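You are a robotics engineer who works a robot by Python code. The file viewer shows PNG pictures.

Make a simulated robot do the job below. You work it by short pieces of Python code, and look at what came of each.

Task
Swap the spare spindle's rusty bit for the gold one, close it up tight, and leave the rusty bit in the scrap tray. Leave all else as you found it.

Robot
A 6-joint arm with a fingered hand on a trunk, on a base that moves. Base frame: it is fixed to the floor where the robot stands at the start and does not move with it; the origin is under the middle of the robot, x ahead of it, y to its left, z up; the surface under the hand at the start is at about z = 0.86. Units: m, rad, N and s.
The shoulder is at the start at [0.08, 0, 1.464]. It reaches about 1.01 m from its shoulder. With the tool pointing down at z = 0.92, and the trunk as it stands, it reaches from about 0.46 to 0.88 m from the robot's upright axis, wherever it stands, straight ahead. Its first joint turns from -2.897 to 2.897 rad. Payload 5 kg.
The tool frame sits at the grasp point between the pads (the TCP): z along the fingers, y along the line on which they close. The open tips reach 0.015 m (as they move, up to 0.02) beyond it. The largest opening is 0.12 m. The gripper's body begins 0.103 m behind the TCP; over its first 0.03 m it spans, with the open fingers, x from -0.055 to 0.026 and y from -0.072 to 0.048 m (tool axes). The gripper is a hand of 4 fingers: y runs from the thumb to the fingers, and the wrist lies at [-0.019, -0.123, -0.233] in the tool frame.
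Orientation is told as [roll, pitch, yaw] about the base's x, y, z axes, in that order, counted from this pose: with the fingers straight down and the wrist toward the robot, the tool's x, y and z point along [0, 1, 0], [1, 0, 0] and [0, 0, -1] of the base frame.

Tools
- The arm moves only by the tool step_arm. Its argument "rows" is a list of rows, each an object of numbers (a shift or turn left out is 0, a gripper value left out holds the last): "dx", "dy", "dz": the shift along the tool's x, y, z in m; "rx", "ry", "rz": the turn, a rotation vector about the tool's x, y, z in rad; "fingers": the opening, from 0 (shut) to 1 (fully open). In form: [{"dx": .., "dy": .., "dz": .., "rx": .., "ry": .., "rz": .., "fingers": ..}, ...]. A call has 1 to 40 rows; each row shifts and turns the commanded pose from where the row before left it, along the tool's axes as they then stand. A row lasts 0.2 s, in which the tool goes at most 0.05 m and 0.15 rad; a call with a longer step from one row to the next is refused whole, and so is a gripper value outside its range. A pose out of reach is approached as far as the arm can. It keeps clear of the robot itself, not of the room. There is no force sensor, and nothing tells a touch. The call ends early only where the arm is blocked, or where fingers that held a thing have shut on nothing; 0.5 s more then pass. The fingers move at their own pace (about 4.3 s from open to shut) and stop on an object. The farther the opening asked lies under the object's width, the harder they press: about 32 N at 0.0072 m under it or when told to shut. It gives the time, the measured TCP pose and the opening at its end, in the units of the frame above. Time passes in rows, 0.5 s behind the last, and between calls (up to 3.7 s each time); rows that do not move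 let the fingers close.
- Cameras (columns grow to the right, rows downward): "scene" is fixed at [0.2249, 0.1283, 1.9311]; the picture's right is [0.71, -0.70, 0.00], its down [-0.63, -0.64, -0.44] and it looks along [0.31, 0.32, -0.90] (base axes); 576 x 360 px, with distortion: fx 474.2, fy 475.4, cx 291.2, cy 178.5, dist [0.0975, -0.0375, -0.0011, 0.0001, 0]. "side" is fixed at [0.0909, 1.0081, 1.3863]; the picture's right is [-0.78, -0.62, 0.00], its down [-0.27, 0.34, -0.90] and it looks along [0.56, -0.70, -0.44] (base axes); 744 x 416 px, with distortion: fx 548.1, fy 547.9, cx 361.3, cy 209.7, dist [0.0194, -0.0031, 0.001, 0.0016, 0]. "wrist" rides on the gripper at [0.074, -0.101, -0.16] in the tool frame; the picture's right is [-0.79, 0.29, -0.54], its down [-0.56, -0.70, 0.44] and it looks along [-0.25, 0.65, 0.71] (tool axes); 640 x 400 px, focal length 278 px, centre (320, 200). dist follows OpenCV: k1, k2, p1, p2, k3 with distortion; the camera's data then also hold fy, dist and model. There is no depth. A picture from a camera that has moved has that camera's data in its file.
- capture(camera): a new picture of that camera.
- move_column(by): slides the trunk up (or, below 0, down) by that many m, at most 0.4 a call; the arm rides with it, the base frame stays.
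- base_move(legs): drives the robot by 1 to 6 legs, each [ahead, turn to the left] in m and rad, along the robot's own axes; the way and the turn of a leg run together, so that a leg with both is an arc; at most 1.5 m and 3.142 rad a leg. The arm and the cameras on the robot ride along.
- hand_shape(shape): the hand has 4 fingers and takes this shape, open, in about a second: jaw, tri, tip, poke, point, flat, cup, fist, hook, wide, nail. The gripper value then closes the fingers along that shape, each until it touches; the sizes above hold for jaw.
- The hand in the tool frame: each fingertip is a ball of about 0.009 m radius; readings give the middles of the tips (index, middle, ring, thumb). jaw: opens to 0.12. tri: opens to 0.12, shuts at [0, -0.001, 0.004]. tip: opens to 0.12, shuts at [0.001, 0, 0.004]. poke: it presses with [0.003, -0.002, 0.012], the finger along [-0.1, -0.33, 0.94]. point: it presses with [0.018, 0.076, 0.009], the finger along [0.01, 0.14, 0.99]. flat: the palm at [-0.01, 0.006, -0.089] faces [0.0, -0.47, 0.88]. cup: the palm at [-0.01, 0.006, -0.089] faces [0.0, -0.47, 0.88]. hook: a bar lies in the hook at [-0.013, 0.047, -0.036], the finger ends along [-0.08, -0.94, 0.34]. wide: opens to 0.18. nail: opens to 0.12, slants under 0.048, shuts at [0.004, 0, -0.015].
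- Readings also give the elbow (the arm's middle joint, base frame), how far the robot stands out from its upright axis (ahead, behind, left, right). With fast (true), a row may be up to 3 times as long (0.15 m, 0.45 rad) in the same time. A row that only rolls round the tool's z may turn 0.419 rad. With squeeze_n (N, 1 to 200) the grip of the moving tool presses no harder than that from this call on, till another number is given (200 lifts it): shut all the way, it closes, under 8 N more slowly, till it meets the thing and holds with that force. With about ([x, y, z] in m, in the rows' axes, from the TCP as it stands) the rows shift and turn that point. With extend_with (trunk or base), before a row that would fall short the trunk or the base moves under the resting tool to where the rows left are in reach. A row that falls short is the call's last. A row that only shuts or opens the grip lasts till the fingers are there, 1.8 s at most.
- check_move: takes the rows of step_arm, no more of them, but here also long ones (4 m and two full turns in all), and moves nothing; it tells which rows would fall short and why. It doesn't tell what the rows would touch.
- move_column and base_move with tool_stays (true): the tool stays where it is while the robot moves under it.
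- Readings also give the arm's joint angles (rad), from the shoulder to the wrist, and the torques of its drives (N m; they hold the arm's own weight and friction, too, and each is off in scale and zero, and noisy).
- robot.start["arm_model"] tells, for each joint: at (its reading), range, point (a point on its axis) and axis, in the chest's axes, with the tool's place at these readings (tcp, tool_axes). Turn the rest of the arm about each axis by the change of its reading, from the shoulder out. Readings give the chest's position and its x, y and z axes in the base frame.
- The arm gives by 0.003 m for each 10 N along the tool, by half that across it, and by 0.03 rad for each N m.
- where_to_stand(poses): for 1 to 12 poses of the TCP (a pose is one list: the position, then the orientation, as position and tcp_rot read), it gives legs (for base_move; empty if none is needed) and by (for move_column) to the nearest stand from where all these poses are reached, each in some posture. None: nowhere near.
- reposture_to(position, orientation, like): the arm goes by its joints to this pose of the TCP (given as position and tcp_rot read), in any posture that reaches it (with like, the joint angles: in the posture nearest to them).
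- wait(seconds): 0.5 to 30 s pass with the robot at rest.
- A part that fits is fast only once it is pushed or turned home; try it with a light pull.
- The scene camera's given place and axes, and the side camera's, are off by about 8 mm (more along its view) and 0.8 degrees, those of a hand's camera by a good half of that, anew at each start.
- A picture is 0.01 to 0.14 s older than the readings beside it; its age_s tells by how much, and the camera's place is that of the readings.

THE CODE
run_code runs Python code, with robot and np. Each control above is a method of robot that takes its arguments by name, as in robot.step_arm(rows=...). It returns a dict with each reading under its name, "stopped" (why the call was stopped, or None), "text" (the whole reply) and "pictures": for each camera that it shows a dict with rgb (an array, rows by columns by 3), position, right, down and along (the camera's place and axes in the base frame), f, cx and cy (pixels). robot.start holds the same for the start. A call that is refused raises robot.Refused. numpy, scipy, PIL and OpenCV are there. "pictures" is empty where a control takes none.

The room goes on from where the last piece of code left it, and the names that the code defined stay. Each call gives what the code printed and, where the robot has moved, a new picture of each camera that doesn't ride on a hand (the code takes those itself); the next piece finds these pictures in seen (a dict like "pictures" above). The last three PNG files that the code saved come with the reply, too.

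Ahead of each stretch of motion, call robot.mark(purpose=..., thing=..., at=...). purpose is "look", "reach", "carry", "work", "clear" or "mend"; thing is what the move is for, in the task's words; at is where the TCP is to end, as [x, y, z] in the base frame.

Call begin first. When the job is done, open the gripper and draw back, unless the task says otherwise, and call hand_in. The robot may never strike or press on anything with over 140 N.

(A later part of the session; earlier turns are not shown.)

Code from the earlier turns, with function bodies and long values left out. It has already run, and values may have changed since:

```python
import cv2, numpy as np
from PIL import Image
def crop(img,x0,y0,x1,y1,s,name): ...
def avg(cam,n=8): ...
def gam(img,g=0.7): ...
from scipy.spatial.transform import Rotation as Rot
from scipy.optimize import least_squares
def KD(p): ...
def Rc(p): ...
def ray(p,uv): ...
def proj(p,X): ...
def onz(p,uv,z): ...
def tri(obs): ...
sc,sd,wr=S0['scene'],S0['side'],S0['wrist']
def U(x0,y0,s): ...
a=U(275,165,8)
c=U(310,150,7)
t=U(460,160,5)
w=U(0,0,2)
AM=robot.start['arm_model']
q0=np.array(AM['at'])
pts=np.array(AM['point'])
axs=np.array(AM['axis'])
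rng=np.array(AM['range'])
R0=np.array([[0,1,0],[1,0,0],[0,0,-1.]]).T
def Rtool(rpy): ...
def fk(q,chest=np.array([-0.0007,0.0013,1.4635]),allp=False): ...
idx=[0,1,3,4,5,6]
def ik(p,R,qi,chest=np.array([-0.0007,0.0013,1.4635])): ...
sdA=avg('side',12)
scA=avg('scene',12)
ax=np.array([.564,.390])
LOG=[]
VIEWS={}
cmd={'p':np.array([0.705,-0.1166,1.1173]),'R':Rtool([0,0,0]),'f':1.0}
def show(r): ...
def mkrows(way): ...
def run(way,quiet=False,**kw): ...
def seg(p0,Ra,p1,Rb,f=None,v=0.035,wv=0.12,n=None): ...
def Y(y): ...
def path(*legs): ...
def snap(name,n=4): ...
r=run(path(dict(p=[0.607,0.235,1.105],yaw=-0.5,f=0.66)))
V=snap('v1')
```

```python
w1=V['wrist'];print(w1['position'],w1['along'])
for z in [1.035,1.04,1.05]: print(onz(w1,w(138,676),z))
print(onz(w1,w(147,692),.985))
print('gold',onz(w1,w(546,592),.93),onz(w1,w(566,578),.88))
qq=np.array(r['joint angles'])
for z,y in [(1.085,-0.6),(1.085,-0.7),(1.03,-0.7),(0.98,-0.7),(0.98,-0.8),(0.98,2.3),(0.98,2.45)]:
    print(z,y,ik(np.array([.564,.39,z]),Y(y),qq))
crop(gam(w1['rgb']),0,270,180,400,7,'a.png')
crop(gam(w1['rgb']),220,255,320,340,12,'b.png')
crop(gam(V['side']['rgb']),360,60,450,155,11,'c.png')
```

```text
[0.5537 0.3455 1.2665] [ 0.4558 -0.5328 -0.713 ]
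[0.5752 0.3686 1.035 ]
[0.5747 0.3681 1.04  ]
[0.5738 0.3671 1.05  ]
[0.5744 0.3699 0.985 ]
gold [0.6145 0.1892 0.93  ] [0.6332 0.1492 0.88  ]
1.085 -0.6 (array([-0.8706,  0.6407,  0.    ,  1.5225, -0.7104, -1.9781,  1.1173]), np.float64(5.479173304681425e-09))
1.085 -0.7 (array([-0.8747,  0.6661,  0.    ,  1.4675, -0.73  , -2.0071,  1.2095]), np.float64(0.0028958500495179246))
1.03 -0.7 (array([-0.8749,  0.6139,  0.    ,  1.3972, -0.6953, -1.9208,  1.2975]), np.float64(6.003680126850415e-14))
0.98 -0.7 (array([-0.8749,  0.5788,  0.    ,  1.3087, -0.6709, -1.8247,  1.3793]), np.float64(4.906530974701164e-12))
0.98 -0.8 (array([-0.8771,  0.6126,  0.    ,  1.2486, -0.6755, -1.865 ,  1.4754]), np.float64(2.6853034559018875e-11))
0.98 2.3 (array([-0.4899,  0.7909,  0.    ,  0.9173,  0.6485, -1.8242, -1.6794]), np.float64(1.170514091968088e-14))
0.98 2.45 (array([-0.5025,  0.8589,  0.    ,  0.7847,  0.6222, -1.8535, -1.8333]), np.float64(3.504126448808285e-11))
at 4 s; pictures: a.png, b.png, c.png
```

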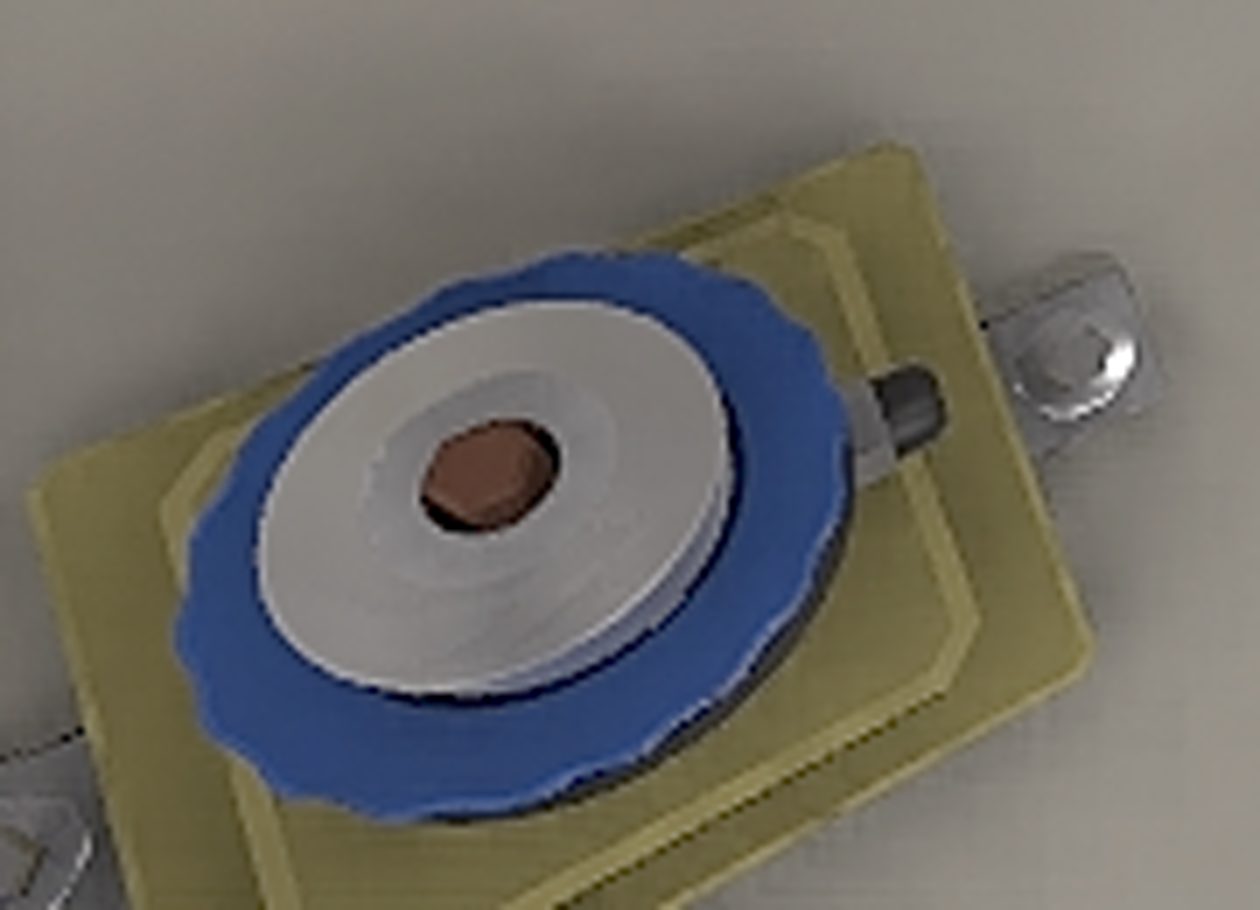

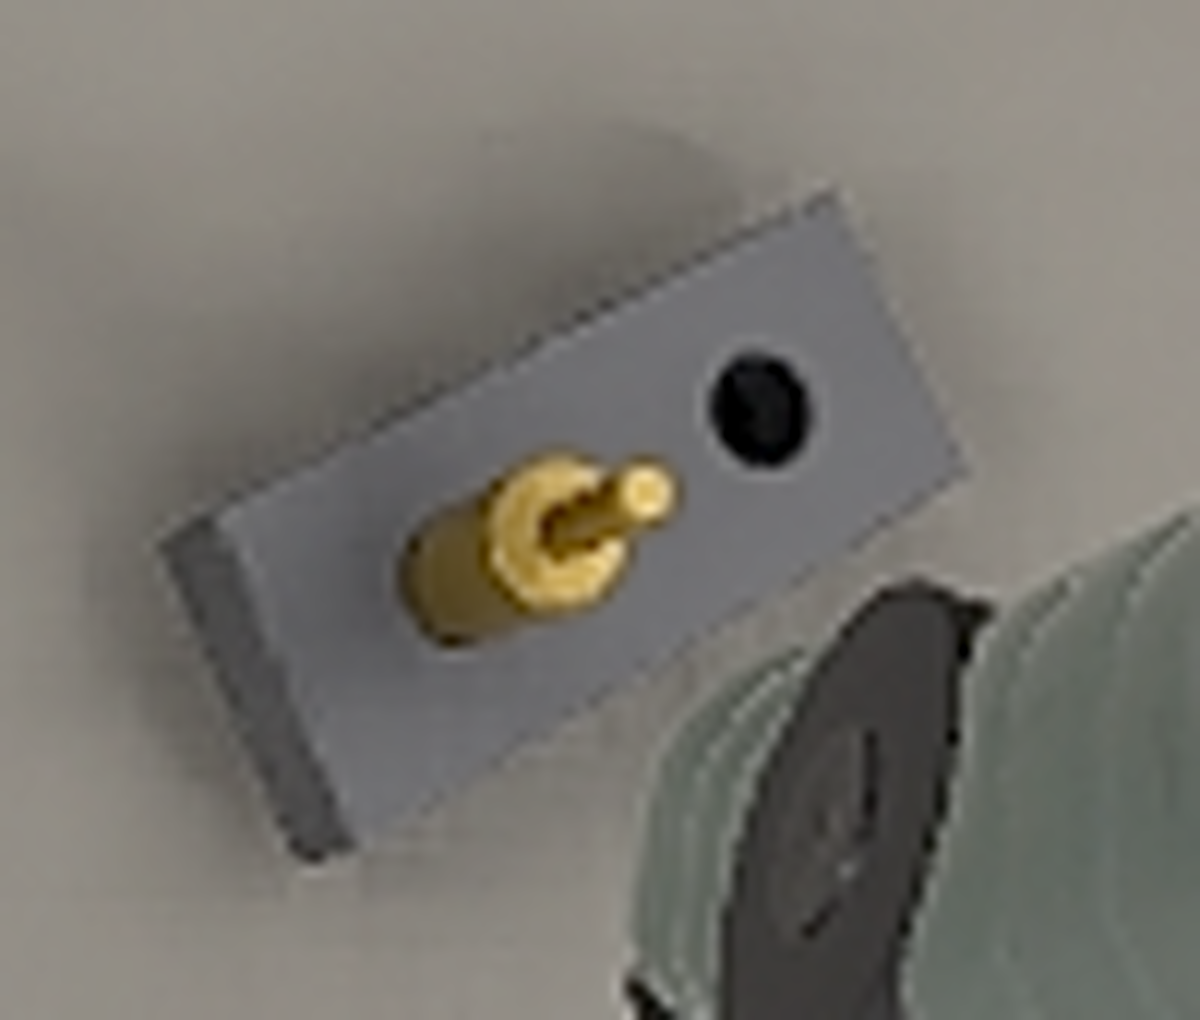

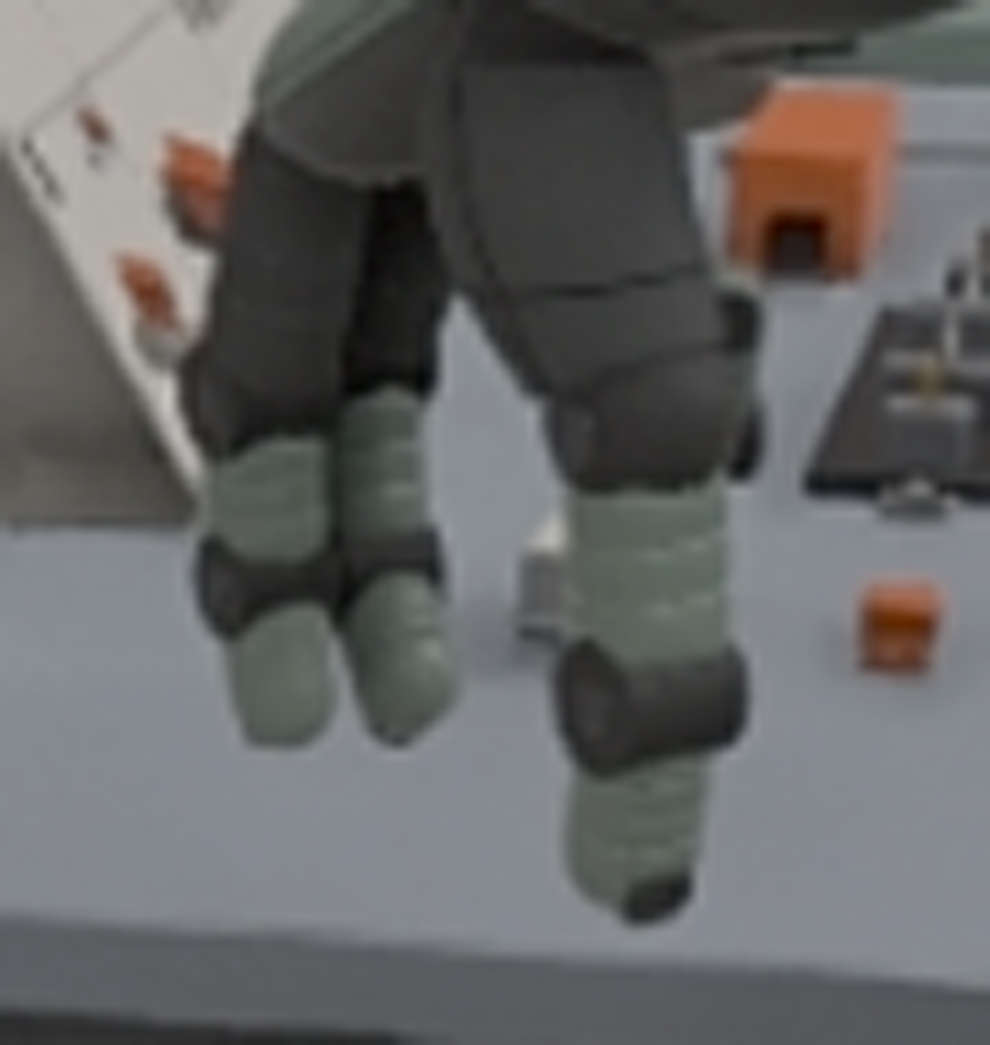

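```python
def fkr(r):
    p,R=fk(np.array(r['joint angles']),np.zeros(3))
    C=np.array(r['chest axes']).T
    return C@p+np.array(r['chest position']),C@R
for n,Vv in VIEWS.items():
    p=Vv['wrist'];r_=Vv['r']
    for lab,(pp,RR) in [('meas',(np.array(r_['position']),Rtool(r_['tcp_rot']))),('cmd',(Vv['cmd']['p'],Vv['cmd']['R'])),('fk',fkr(r_))]:
        print(n,lab,pp,RR.T@(p['position']-pp),Rot.from_matrix(RR.T@Rc(p)).as_rotvec())
crop(gam(w1['rgb']),260,20,420,240,5,'a.png')
crop(gam(wr['rgb']),140,50,400,220,5,'b.png')
crop(gam(sdA['rgb']),230,10,510,200,5,'c.png')
```

```text
start meas [ 0.7052 -0.1165  1.1175] [ 0.0723 -0.1018 -0.1613] [-0.6086  0.8399  2.4521]
start cmd [ 0.705  -0.1166  1.1173] [ 0.0724 -0.1014 -0.1616] [-0.6083  0.8386  2.4524]
start fk [ 0.7044 -0.1157  1.1175] [ 0.0713 -0.1006 -0.1616] [-0.6065  0.8374  2.4523]
v1 meas [0.6081 0.2342 1.1065] [ 0.072  -0.1007 -0.1601] [-0.6074  0.8402  2.4524]
v1 cmd [0.607 0.235 1.105] [ 0.0714 -0.0998 -0.1615] [-0.6052  0.8437  2.452 ]
v1 fk [0.6073 0.2351 1.1047] [ 0.0717 -0.0994 -0.1619] [-0.6076  0.84    2.4536]
at 4 s; pictures: a.png, b.png, c.png
```

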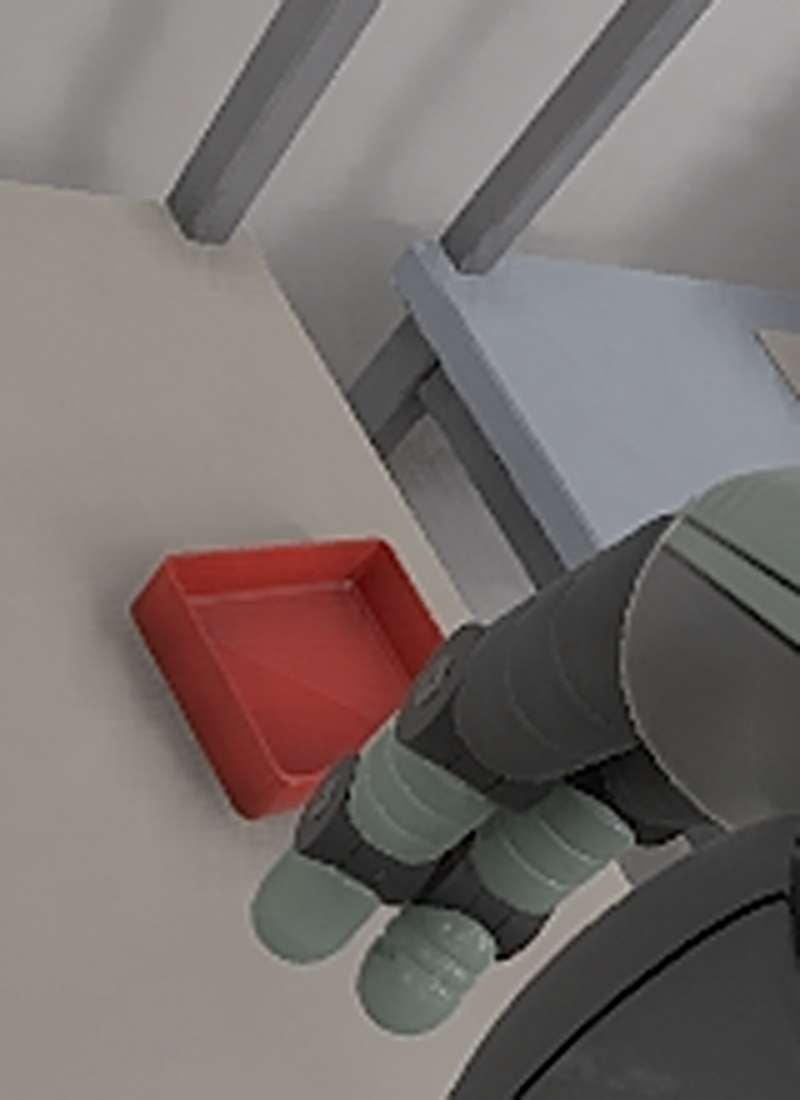

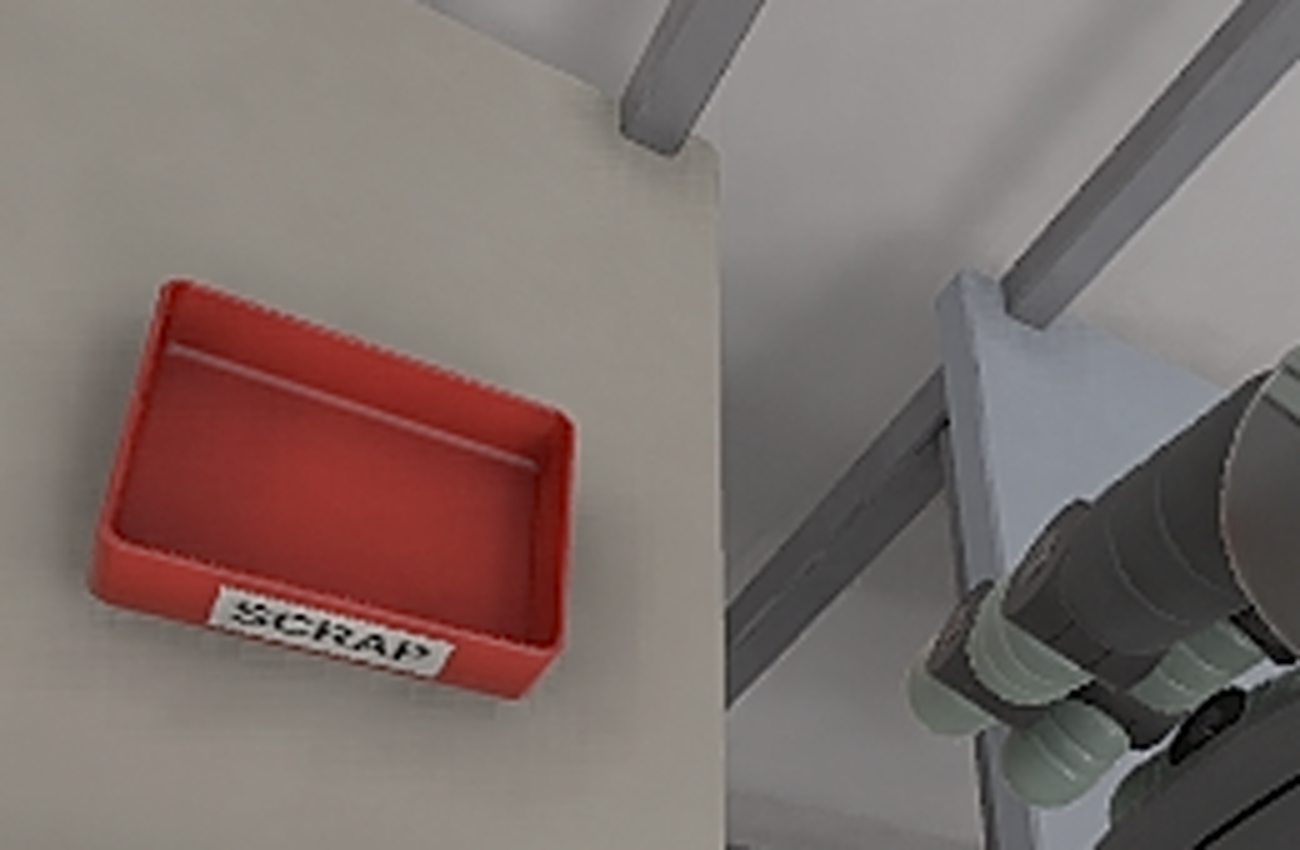

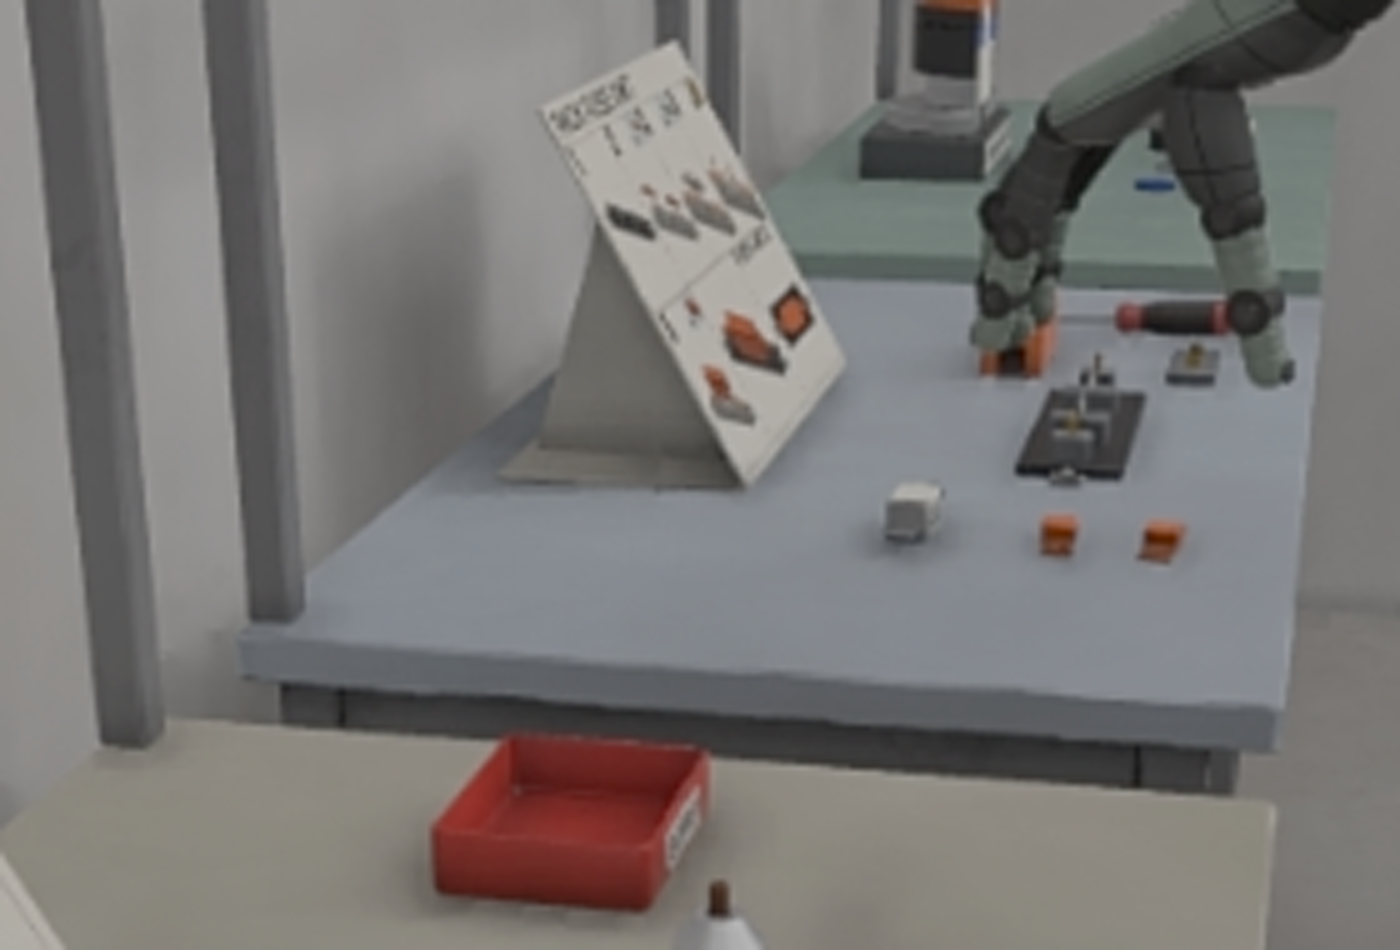

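```python
OBS=[] # (landmark, cam, uv, sigma)   cam: 'scene','side' or view name (wrist)
def add(l,cam,uv,s=0.7): OBS.append((l,cam,np.array(uv,float),s))
A1=U(260,20,5);B0=U(140,50,5);C0=U(230,10,5);A2=U(0,270,7);B2=U(220,255,12);C2=U(360,60,11);D0=U(345,178,12)
add('rtip','scene',a(357,140));add('rtip','side',D0(345,106));add('rtip','v1',A2(477,468))
add('gtip','scene',a(898,640));add('gtip','side',c(722,407));add('gtip','v1',B2(648,490))
add('hole','scene',a(1014,745),.4);add('hole','v1',B2(760,410),.4);add('hole','side',c(742,499),1)
add('boltL','scene',a(125,332));add('boltL','side',c(394,1072))
add('boltR','scene',a(512,460));add('boltR','v1',A2(1072,352))
for l,u1,u2,u3 in [('b1',(806,610),(636,600),(215,510)),('b2',(765,735),(778,612),(362,848)),('b3',(1072,833),(815,475),(972,470)),('b4',(1106,708),(682,465),(835,188))]:
    add(l,'scene',a(*u1));add(l,'side',c(*u2));add(l,'v1',B2(*u3))
for l,u1,u2,u3,u4 in [('t1',(172,96),(434,826),(170,283),(168,557)),('t2',(464,179),(511,737),(571,415),(386,541)),('t3',(443,375),(708,749),(558,646),None),('t4',(136,287),(655,845),(106,535),(285,781))]:
    add(l,'scene',t(*u1),1);add(l,'side',C0(*u2),1);add(l,'start',B0(*u3),1)
    if u4:add(l,'v1',A1(*u4),1)
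add('lab1','scene',t(203,318));add('lab1','start',B0(221,585))
add('lab2','scene',t(359,366));add('lab2','start',B0(456,645))
add('cardBR','scene',(347.5,158.5),1);add('cardBR','side',(284.5,262),1);add('cardBR','v1',w(153,396),1)
add('cardTR','scene',(380,45),1);add('cardTR','side',(190.5,120.5),1)
add('post1','side',C0(102,744),1);add('post1','start',B0(620,132),1);add('post1','v1',A1(166,205),1)
add('post2','side',C0(248,620),1);add('post2','start',B0(1001,290),1.5);add('post2','v1',A1(439,247),1.5)
add('fuseTL','side',C0(538,108),1);add('fuseTL','start',w(1023,232),1);add('fuseTL','v1',w(955,76),1)
add('fuseTR','side',C0(675,42),1);add('fuseTR','v1',w(1016,107),1)
add('blueFL','side',C0(1283,710),1.5);add('blueFL','start',w(734,734),1.5)
TIPS=[] # (view, cam, finger index, uv, sigma)
TIPS+=[('v1','wrist',0,A1(303,912),1),('v1','wrist',1,A1(408,983),1),('v1','side',0,C2(283,697),.7),('v1','side',1,C2(402,690),.7),('v1','side',3,C2(630,850),1),('start','side',3,C0(1268,364),1)]
ext_t0=np.array([0.073,-0.101,-0.1605]);ext_R0=Rot.from_rotvec([-0.608,0.840,2.4523]).as_matrix()
def mkcam(base,pos,R):
    p={k:v for k,v in base.items()};p['position']=pos;p['right'],p['down'],p['along']=R.T;return p
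def ortho(R): return Rot.from_matrix(R).as_matrix()
def pose_of(Vv):
    if 'pose' in Vv: return Vv['pose']
    r_=Vv['r'];pf,Rf=fkr(r_)
    p=(np.array(r_['position'])+pf+Vv['cmd']['p'])/3
    return p,Rot.from_matrix([Rtool(r_['tcp_rot']),Rf]).mean().as_matrix()
LM={};CAM={};EXT={}
def BA(verbose=True,extra=None):
    ls=sorted({o[0] for o in OBS}); vs=sorted(({o[1] for o in OBS}|{x[0] for x in TIPS})-{'scene','side'})
    base={'scene':sc,'side':sd}; poses={v:pose_of(VIEWS[v]) for v in vs}
    def unpack(x):
        cams={};k=0
        for n in ['scene','side']:
            cams[n]=mkcam(base[n],base[n]['position']+x[k:k+3],Rot.from_rotvec(x[k+3:k+6]).as_matrix()@ortho(Rc(base[n])));k+=6
        et=ext_t0+x[k:k+3];eR=Rot.from_rotvec(x[k+3:k+6]).as_matrix()@ext_R0;k+=6
        ps={}
        for v in vs:
            p,R=poses[v];p=p+x[k:k+3];R=Rot.from_rotvec(x[k+3:k+6]).as_matrix()@R;k+=6
            ps[v]=(p,R);cams[v]=mkcam(VIEWS[v]['wrist'],p+R@et,R@eR)
        return cams,et,eR,ps,dict(zip(ls,x[k:].reshape(-1,3)))
    n0=18+6*len(vs);x0=np.zeros(n0+3*len(ls));cams=unpack(x0)[0]
    for i,l in enumerate(ls): x0[n0+3*i:n0+3*i+3]=tri([(cams[o[1]],o[2]) for o in OBS if o[0]==l])[0]
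    sig=np.r_[[.01]*3,[.014]*3,[.01]*3,[.014]*3,[.005]*3,[.008]*3,([.0005]*3+[.0012]*3)*len(vs)]
    def res(x,rep=False):
        cams,et,eR,ps,L=unpack(x);out=[x[:n0]/sig]
        for l,cm,uv,s in OBS:
            e=(proj(cams[cm],L[l])[0]-uv);out.append(e/s)
            if rep and np.linalg.norm(e/s)>1.5:print('  res',l,cm,e)
        for v,cm,i,uv,s in TIPS:
            X=ps[v][0]+ps[v][1]@np.array(VIEWS[v]['r']['fingertips'][i]);e=proj(cams[v if cm=='wrist' else cm],X)[0]-uv;out.append(e/s)
            if rep:print('  tip',v,cm,i,e)
        if extra: out.append(extra(L))
        return np.concatenate(out)
    s=least_squares(res,x0,loss='soft_l1',f_scale=2,x_scale=0.005)
    cams,et,eR,ps,L=unpack(s.x);CAM.update(cams);LM.update(L);EXT.update(t=et,R=eR)
    cov=np.linalg.inv(s.jac.T@s.jac);sd_=np.sqrt(np.diag(cov))
    if verbose:
        res(s.x,True);print('cost',s.cost);print(s.x[:n0].reshape(-1,6));print('ext sd',sd_[12:18])
        for i,l in enumerate(ls):print(l,L[l],sd_[n0+3*i:n0+3*i+3])
BA()
```

```text
res post1 start [ 1.1624 -3.8607]
  tip v1 wrist 0 [-0.0942 -0.06  ]
  tip v1 wrist 1 [-0.2645 -0.3158]
  tip v1 side 0 [0.3262 0.2554]
  tip v1 side 1 [ 0.2976 -0.6152]
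  tip v1 side 3 [0.2246 0.2278]
  tip start side 3 [-0.1113  0.1569]
cost 16.87594662815364
[[-0.0031 -0.0066  0.0109 -0.0176 -0.0006 -0.0177]
 [ 0.0012 -0.0044  0.0012 -0.0014 -0.0079 -0.0057]
 [-0.0023  0.0005  0.0006  0.0029 -0.0028 -0.    ]
 [ 0.      0.0001  0.0002  0.0002 -0.0008  0.0001]
 [-0.     -0.     -0.0002  0.0002  0.0009 -0.0001]]
ext sd [0.0014 0.002  0.0023 0.0049 0.0051 0.0038]
b1 [0.6199 0.2165 0.8793] [0.0019 0.0023 0.0025]
b2 [0.5834 0.2004 0.8806] [0.0019 0.0023 0.0025]
b3 [0.6218 0.12   0.8807] [0.0019 0.0024 0.0025]
b4 [0.6582 0.1358 0.879 ] [0.0019 0.0024 0.0026]
blueFL [ 0.7374 -0.3889  0.8563] [0.0042 0.0076 0.0076]
boltL [0.5457 0.4218 0.8672] [0.0024 0.0028 0.003 ]
boltR [0.6004 0.3115 0.8603] [0.0021 0.0024 0.0065]
cardBR [0.7436 0.4109 0.8656] [0.0024 0.0025 0.0034]
cardTR [0.8784 0.4758 1.1249] [0.0035 0.0028 0.0031]
fuseTL [ 1.3977 -0.512   1.1242] [0.0116 0.0092 0.005 ]
fuseTR [ 1.5051 -0.8062  1.1346] [0.1139 0.1416 0.0191]
gtip [0.6118 0.188  0.9308] [0.0017 0.0022 0.0023]
hole [0.6301 0.1483 0.88  ] [0.0018 0.0022 0.0025]
lab1 [0.8517 0.0378 0.8913] [0.0047 0.0023 0.0073]
lab2 [ 0.8861 -0.0259  0.8841] [0.0076 0.0021 0.0111]
post1 [1.2311 0.0649 0.8539] [0.0055 0.0038 0.0054]
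post2 [ 1.3308 -0.144   0.8559] [0.0085 0.0058 0.0061]
rtip [0.5726 0.3668 1.0467] [0.0015 0.0021 0.002 ]
t1 [0.9356 0.1124 0.8956] [0.0024 0.0024 0.003 ]
t2 [ 0.9939 -0.0089  0.8948] [0.0029 0.0025 0.0035]
t3 [ 0.8998 -0.053   0.8963] [0.0031 0.0023 0.0038]
t4 [0.8403 0.068  0.8962] [0.0022 0.0023 0.0027]
at 4 s; pictures: none, as the robot has not moved
```

```python
robot.mark(purpose='reach',thing="spindle's blue nut",at=[0.5726,0.367,0.984])
r=run(path(dict(p=[0.5726,0.367,1.078],yaw=-0.58,v=0.03)))
V=snap('v2')
def wcam(name):
    p,R=pose_of(VIEWS[name]);return mkcam(VIEWS[name]['wrist'],p+R@EXT['t'],R@EXT['R'])
cm=wcam('v2')
for l in LM: print(l,proj(cm,LM[l])[0])
crop(gam(V['wrist']['rgb']),0,0,640,400,2,'a.png')
crop(gam(V['wrist']['rgb']),190,180,370,350,7,'b.png')
crop(gam(V['side']['rgb']),325,120,425,250,9,'c.png')
```

```text
t 5.3 stopped None pos [0.5732, 0.3673, 1.0786] rot [-0.006, 0.001, -0.578] w 0.0787
  cmd [0.5726 0.367  1.078 ] [ 0.    0.   -0.58] tips [[0.0116, 0.0479, 0.0048], [-0.0106, 0.0488, 0.0049], [-0.0336, -0.0075, -0.0642], [-0.0005, -0.0487, 0.0038]]
  q [-0.834, 0.602, 0.0, 1.571, -0.696, -1.958, 1.068] tau [0.39, 23.2, 0.49, 9.98, -1.14, 0.58, 0.21] chest [0.0011, -0.0012, 1.4642]
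b1 [321.8227 260.8868]
b2 [334.9459 283.0618]
b3 [365.626  257.7028]
b4 [353.7437 238.6852]
blueFL [470.3834 218.2496]
boltL [177.1422 336.9727]
boltR [262.9278 280.5391]
cardBR [188.6227 182.6573]
cardTR [ 169.6336 -124.8427]
fuseTL [483.0716  22.0596]
fuseTR [507.5485  34.9864]
gtip [356.8534 255.9918]
hole [352.4997 253.6734]
lab1 [369.3696 156.3447]
lab2 [382.2332 150.9366]
post1 [319.8155  51.7824]
post2 [364.4008  55.4985]
rtip [295.4645 267.6003]
t1 [337.1547 118.0676]
t2 [369.0807 112.7935]
t3 [391.578  145.7809]
t4 [362.357  156.9804]
at 5 s; pictures: scene, side, a.png, b.png, c.png
```

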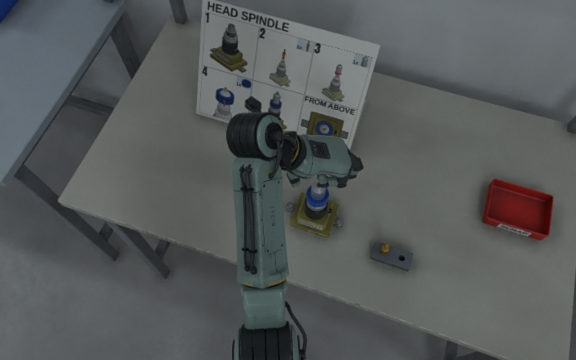

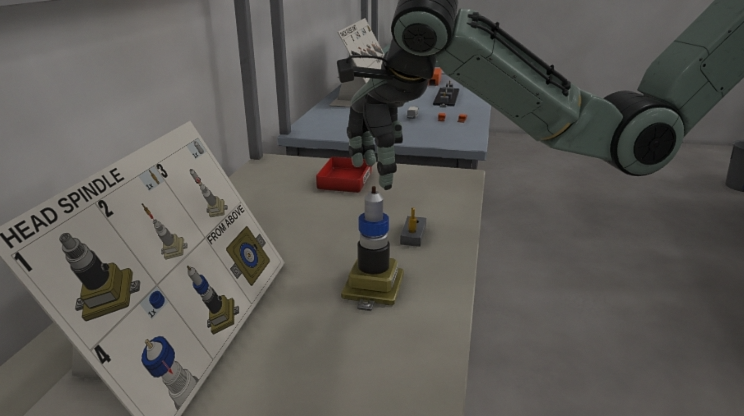

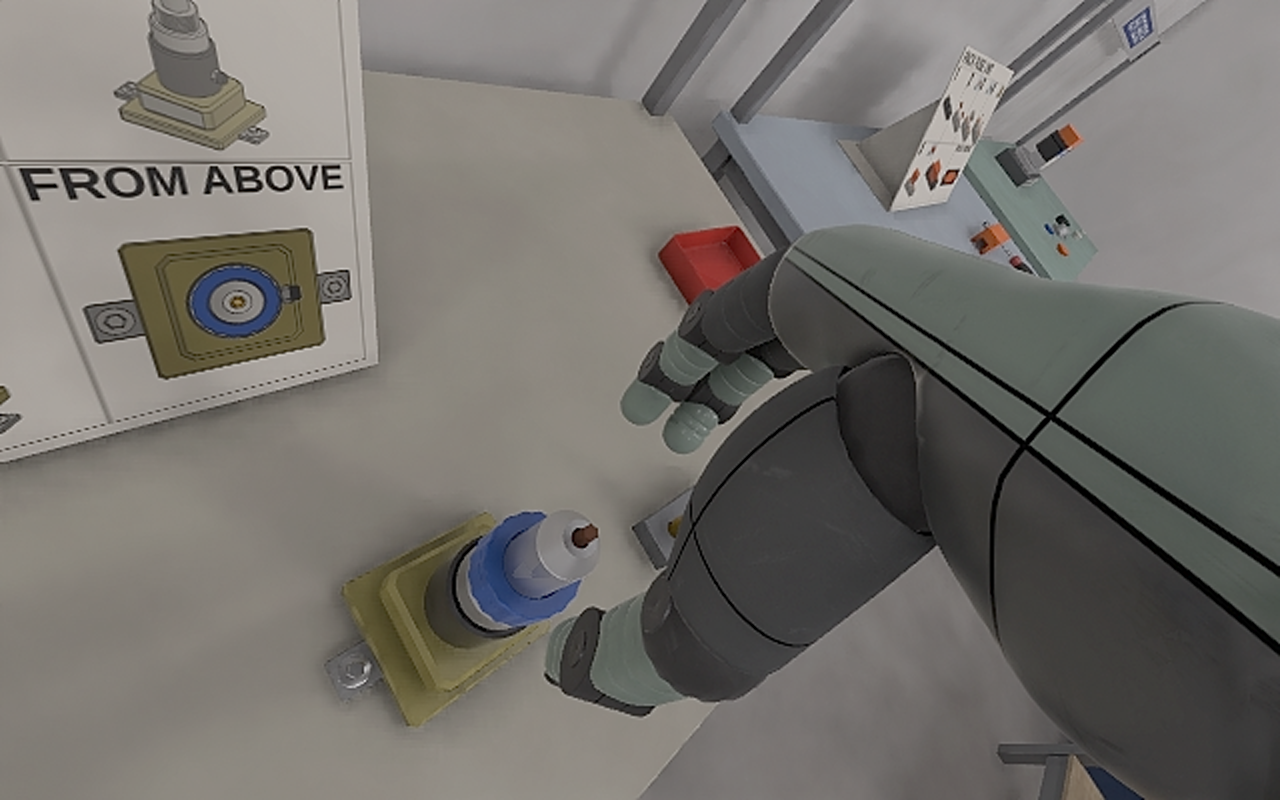

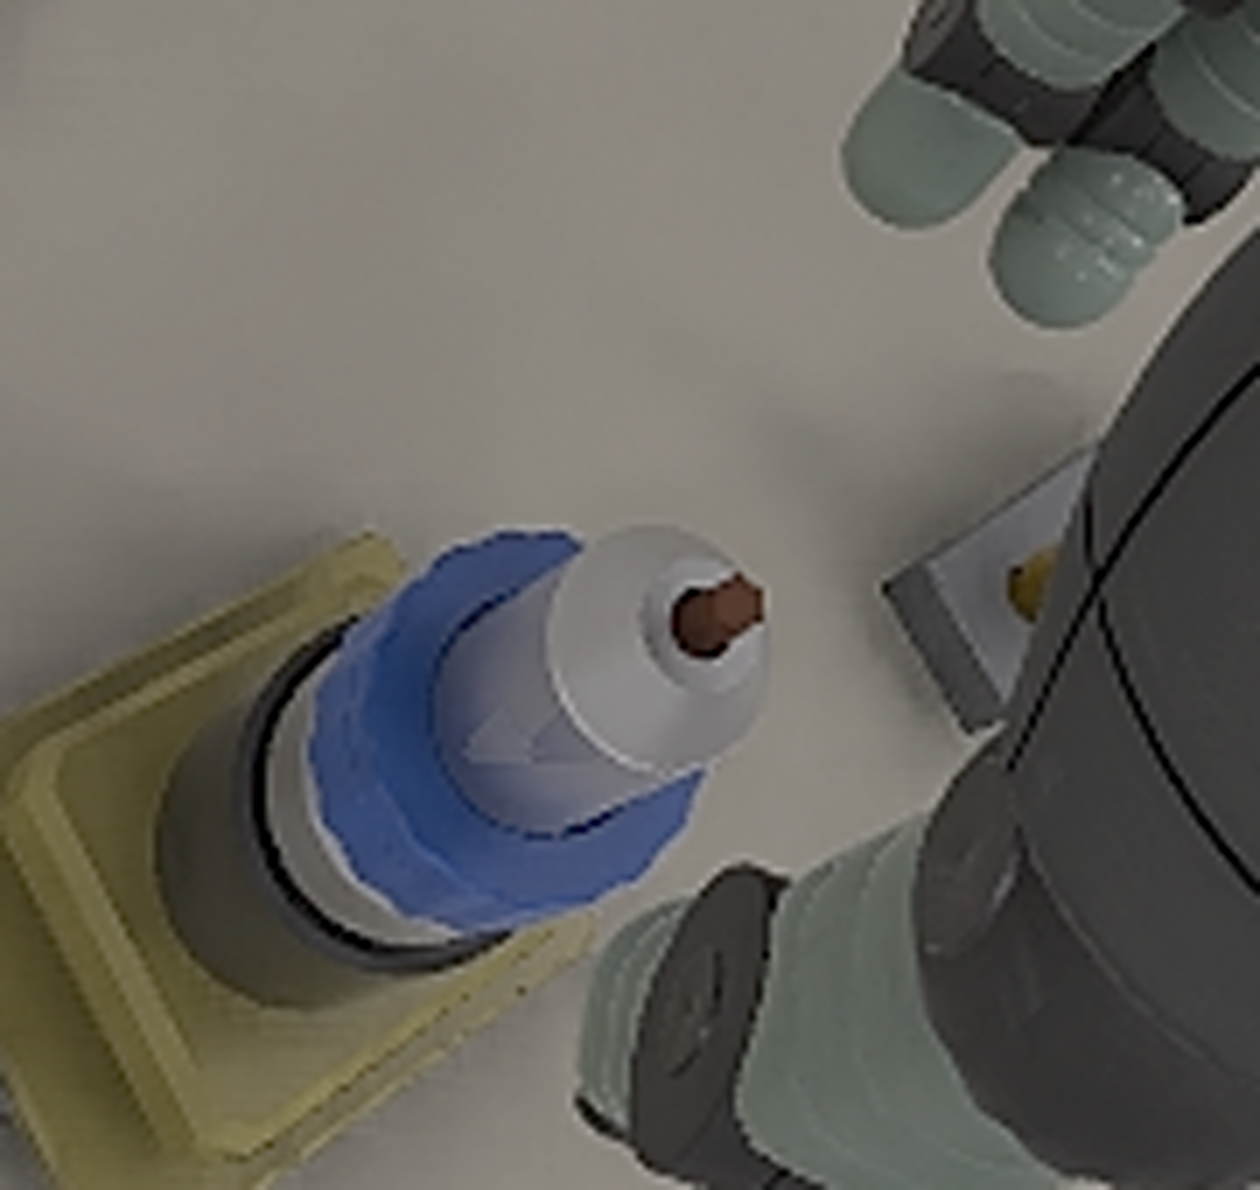

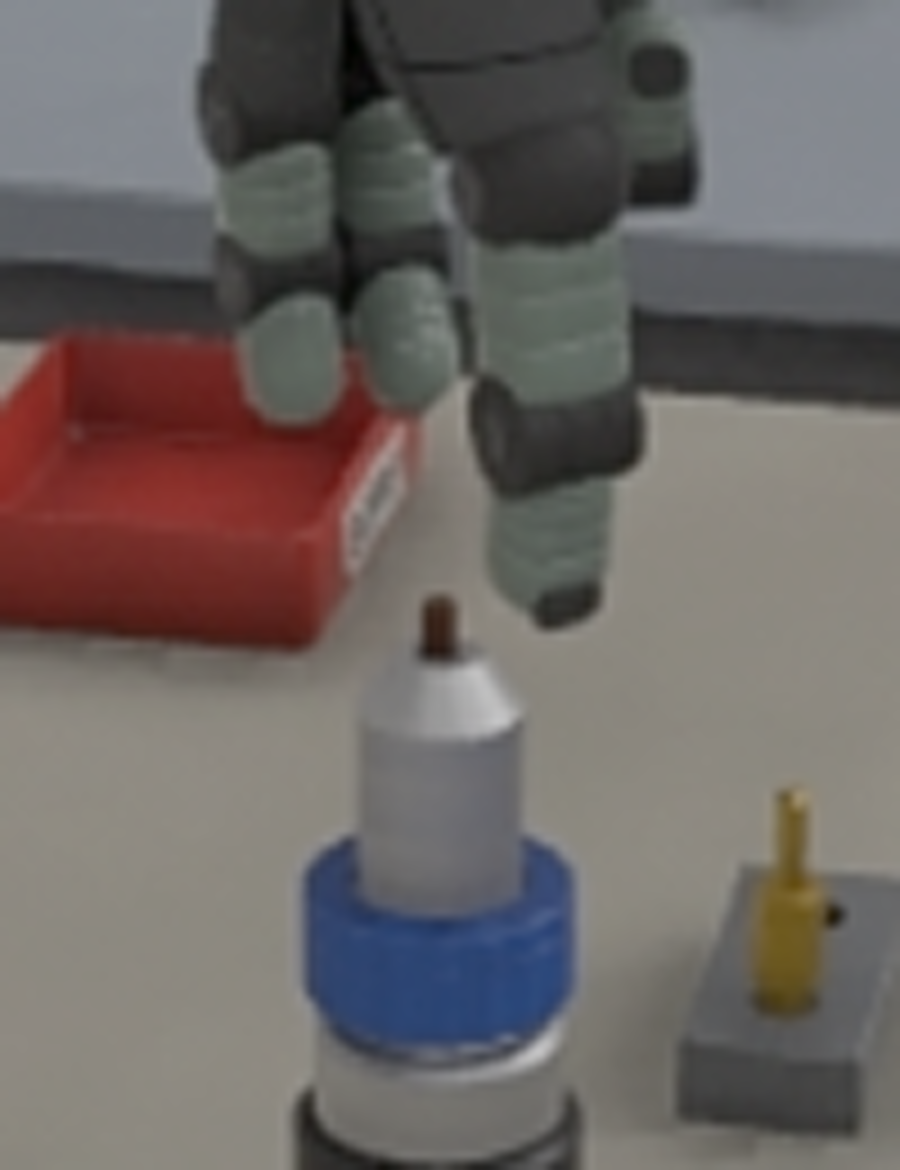

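```python
def fkr(r):
    p,R=fk(np.array(r['joint angles']),np.array([0,0,1.4638+(0.096-r['trunk travel left (down, up)'][1])]))
    return p,R
E2=U(190,180,7);F2=U(325,120,9)
OBS[:]=[o for o in OBS if not (o[0]=='post1' and o[1]=='start')]
add('rtip','v2',E2(741,601),.5);add('b1','v2',E2(921,557));add('boltL','v2',w(355,670));add('cardBR','v2',w(379,363),1)
add('t1','v2',w(675,235),1);add('t2','v2',w(739,226),1);add('fuseTL','v2',w(967,45),1);add('fuseTR','v2',w(1014,71),1);add('post1','v2',w(641,101),1)
add('cardC','v2',w(237,302),.5);add('cardC','scene',U(185,0,6)(836,775),.5);add('cardC','side',U(0,110,4)(996,580),.5)
TIPS+=[('v2','wrist',0,E2(914,157),.6),('v2','wrist',1,E2(1061,257),.6),('v2','side',0,F2(294,377),.7),('v2','side',1,F2(408,365),.7),('v2','side',3,F2(545,565),1)]
BA()
def circ(c,rad,n=60,R=np.eye(3)):
    th=np.linspace(0,2*np.pi,n);return np.array(c)+(np.c_[np.cos(th),np.sin(th),0*th]*rad)@R.T
def overlay(cam,img,box,s,curves,name,g=0.7):
    x0,y0,x1,y1=box;c_=cv2.resize(gam(img,g)[y0:y1,x0:x1],None,fx=s,fy=s,interpolation=cv2.INTER_CUBIC).copy()
    for i,cv_ in enumerate(curves):
        uv=(proj(cam,cv_)-[x0,y0]+.5)*s-.5
        for u in uv: cv2.circle(c_,tuple(np.round(u).astype(int).tolist()),2 if len(uv)>3 else 4,[(255,0,0),(0,255,0),(255,255,0),(0,255,255),(255,0,255)][i%5],-1)
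    Image.fromarray(c_).save(name)
AX=LM['rtip'][:2].copy()
prof=[(1.036,.007),(1.024,.0145),(0.990,.0245),(0.965,.0245),(0.942,.026),(0.896,.026)]
cs=[circ([*AX,z],r_) for z,r_ in prof]
overlay(CAM['v2'],V['wrist']['rgb'],(200,240,320,340),10,cs,'a.png')
overlay(CAM['side'],sdA['rgb'],(345,178,405,282),12,cs,'b.png')
overlay(CAM['v1'],w1['rgb'],(10,295,140,395),9,cs[:3],'c.png')
```

```text
tip v1 wrist 0 [-0.0451  0.1302]
  tip v1 wrist 1 [-0.2211 -0.1769]
  tip v1 side 0 [0.2406 0.2657]
  tip v1 side 1 [ 0.2114 -0.6276]
  tip v1 side 3 [0.2353 0.1672]
  tip start side 3 [-0.192   0.0445]
  tip v2 wrist 0 [0.012  0.1302]
  tip v2 wrist 1 [-0.164  -0.2626]
  tip v2 side 0 [0.0624 0.3382]
  tip v2 side 1 [ 0.08   -0.1431]
  tip v2 side 3 [ 0.4139 -0.6851]
cost 12.329099480417314
[[-0.0036 -0.0074  0.0108 -0.0158 -0.0017 -0.0204]
 [ 0.0027 -0.0045  0.0006 -0.0006 -0.0102 -0.0075]
 [-0.0018  0.0006  0.0005  0.0028 -0.0028  0.0019]
 [-0.      0.      0.0001  0.     -0.0003  0.0001]
 [ 0.0003  0.0001 -0.0001  0.0005  0.0003 -0.0003]
 [-0.0003 -0.0001  0.     -0.0003  0.      0.0001]]
ext sd [0.0012 0.0015 0.0016 0.0042 0.0045 0.003 ]
b1 [0.6212 0.2166 0.8793] [0.0014 0.0018 0.0021]
b2 [0.5842 0.2005 0.8811] [0.0015 0.0018 0.0021]
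b3 [0.6224 0.1201 0.8811] [0.0016 0.002  0.0023]
b4 [0.6588 0.1358 0.8795] [0.0016 0.002  0.0023]
blueFL [ 0.7372 -0.3895  0.8562] [0.0039 0.0075 0.0074]
boltL [0.5474 0.422  0.8676] [0.0015 0.0018 0.0023]
boltR [0.6012 0.3116 0.8615] [0.0018 0.0018 0.0061]
cardBR [0.7447 0.4105 0.8667] [0.0019 0.0018 0.0028]
cardC [0.7411 0.493  0.9215] [0.0016 0.0016 0.0024]
cardTR [0.8796 0.4746 1.1258] [0.0031 0.0022 0.0027]
fuseTL [ 1.3942 -0.5117  1.1252] [0.0096 0.0081 0.0046]
fuseTR [ 1.5341 -0.8465  1.1306] [0.0648 0.0821 0.0112]
gtip [0.6125 0.188  0.9312] [0.0014 0.0017 0.002 ]
hole [0.6307 0.1484 0.8805] [0.0015 0.0018 0.0022]
lab1 [0.8521 0.0373 0.8913] [0.0046 0.002  0.0073]
lab2 [ 0.8865 -0.0265  0.8842] [0.0077 0.0018 0.0111]
post1 [1.2302 0.0657 0.8593] [0.0106 0.0067 0.0066]
post2 [ 1.3304 -0.1452  0.8572] [0.0083 0.0057 0.0058]
rtip [0.5737 0.367  1.0468] [0.001  0.0014 0.0015]
t1 [0.9361 0.1117 0.8962] [0.002  0.002  0.0026]
t2 [ 0.9938 -0.0098  0.8955] [0.0025 0.0021 0.0031]
t3 [ 0.8998 -0.0536  0.8969] [0.0029 0.002  0.0036]
t4 [0.8406 0.0675 0.8967] [0.0019 0.0019 0.0025]
at 5 s; pictures: a.png, b.png, c.png
```

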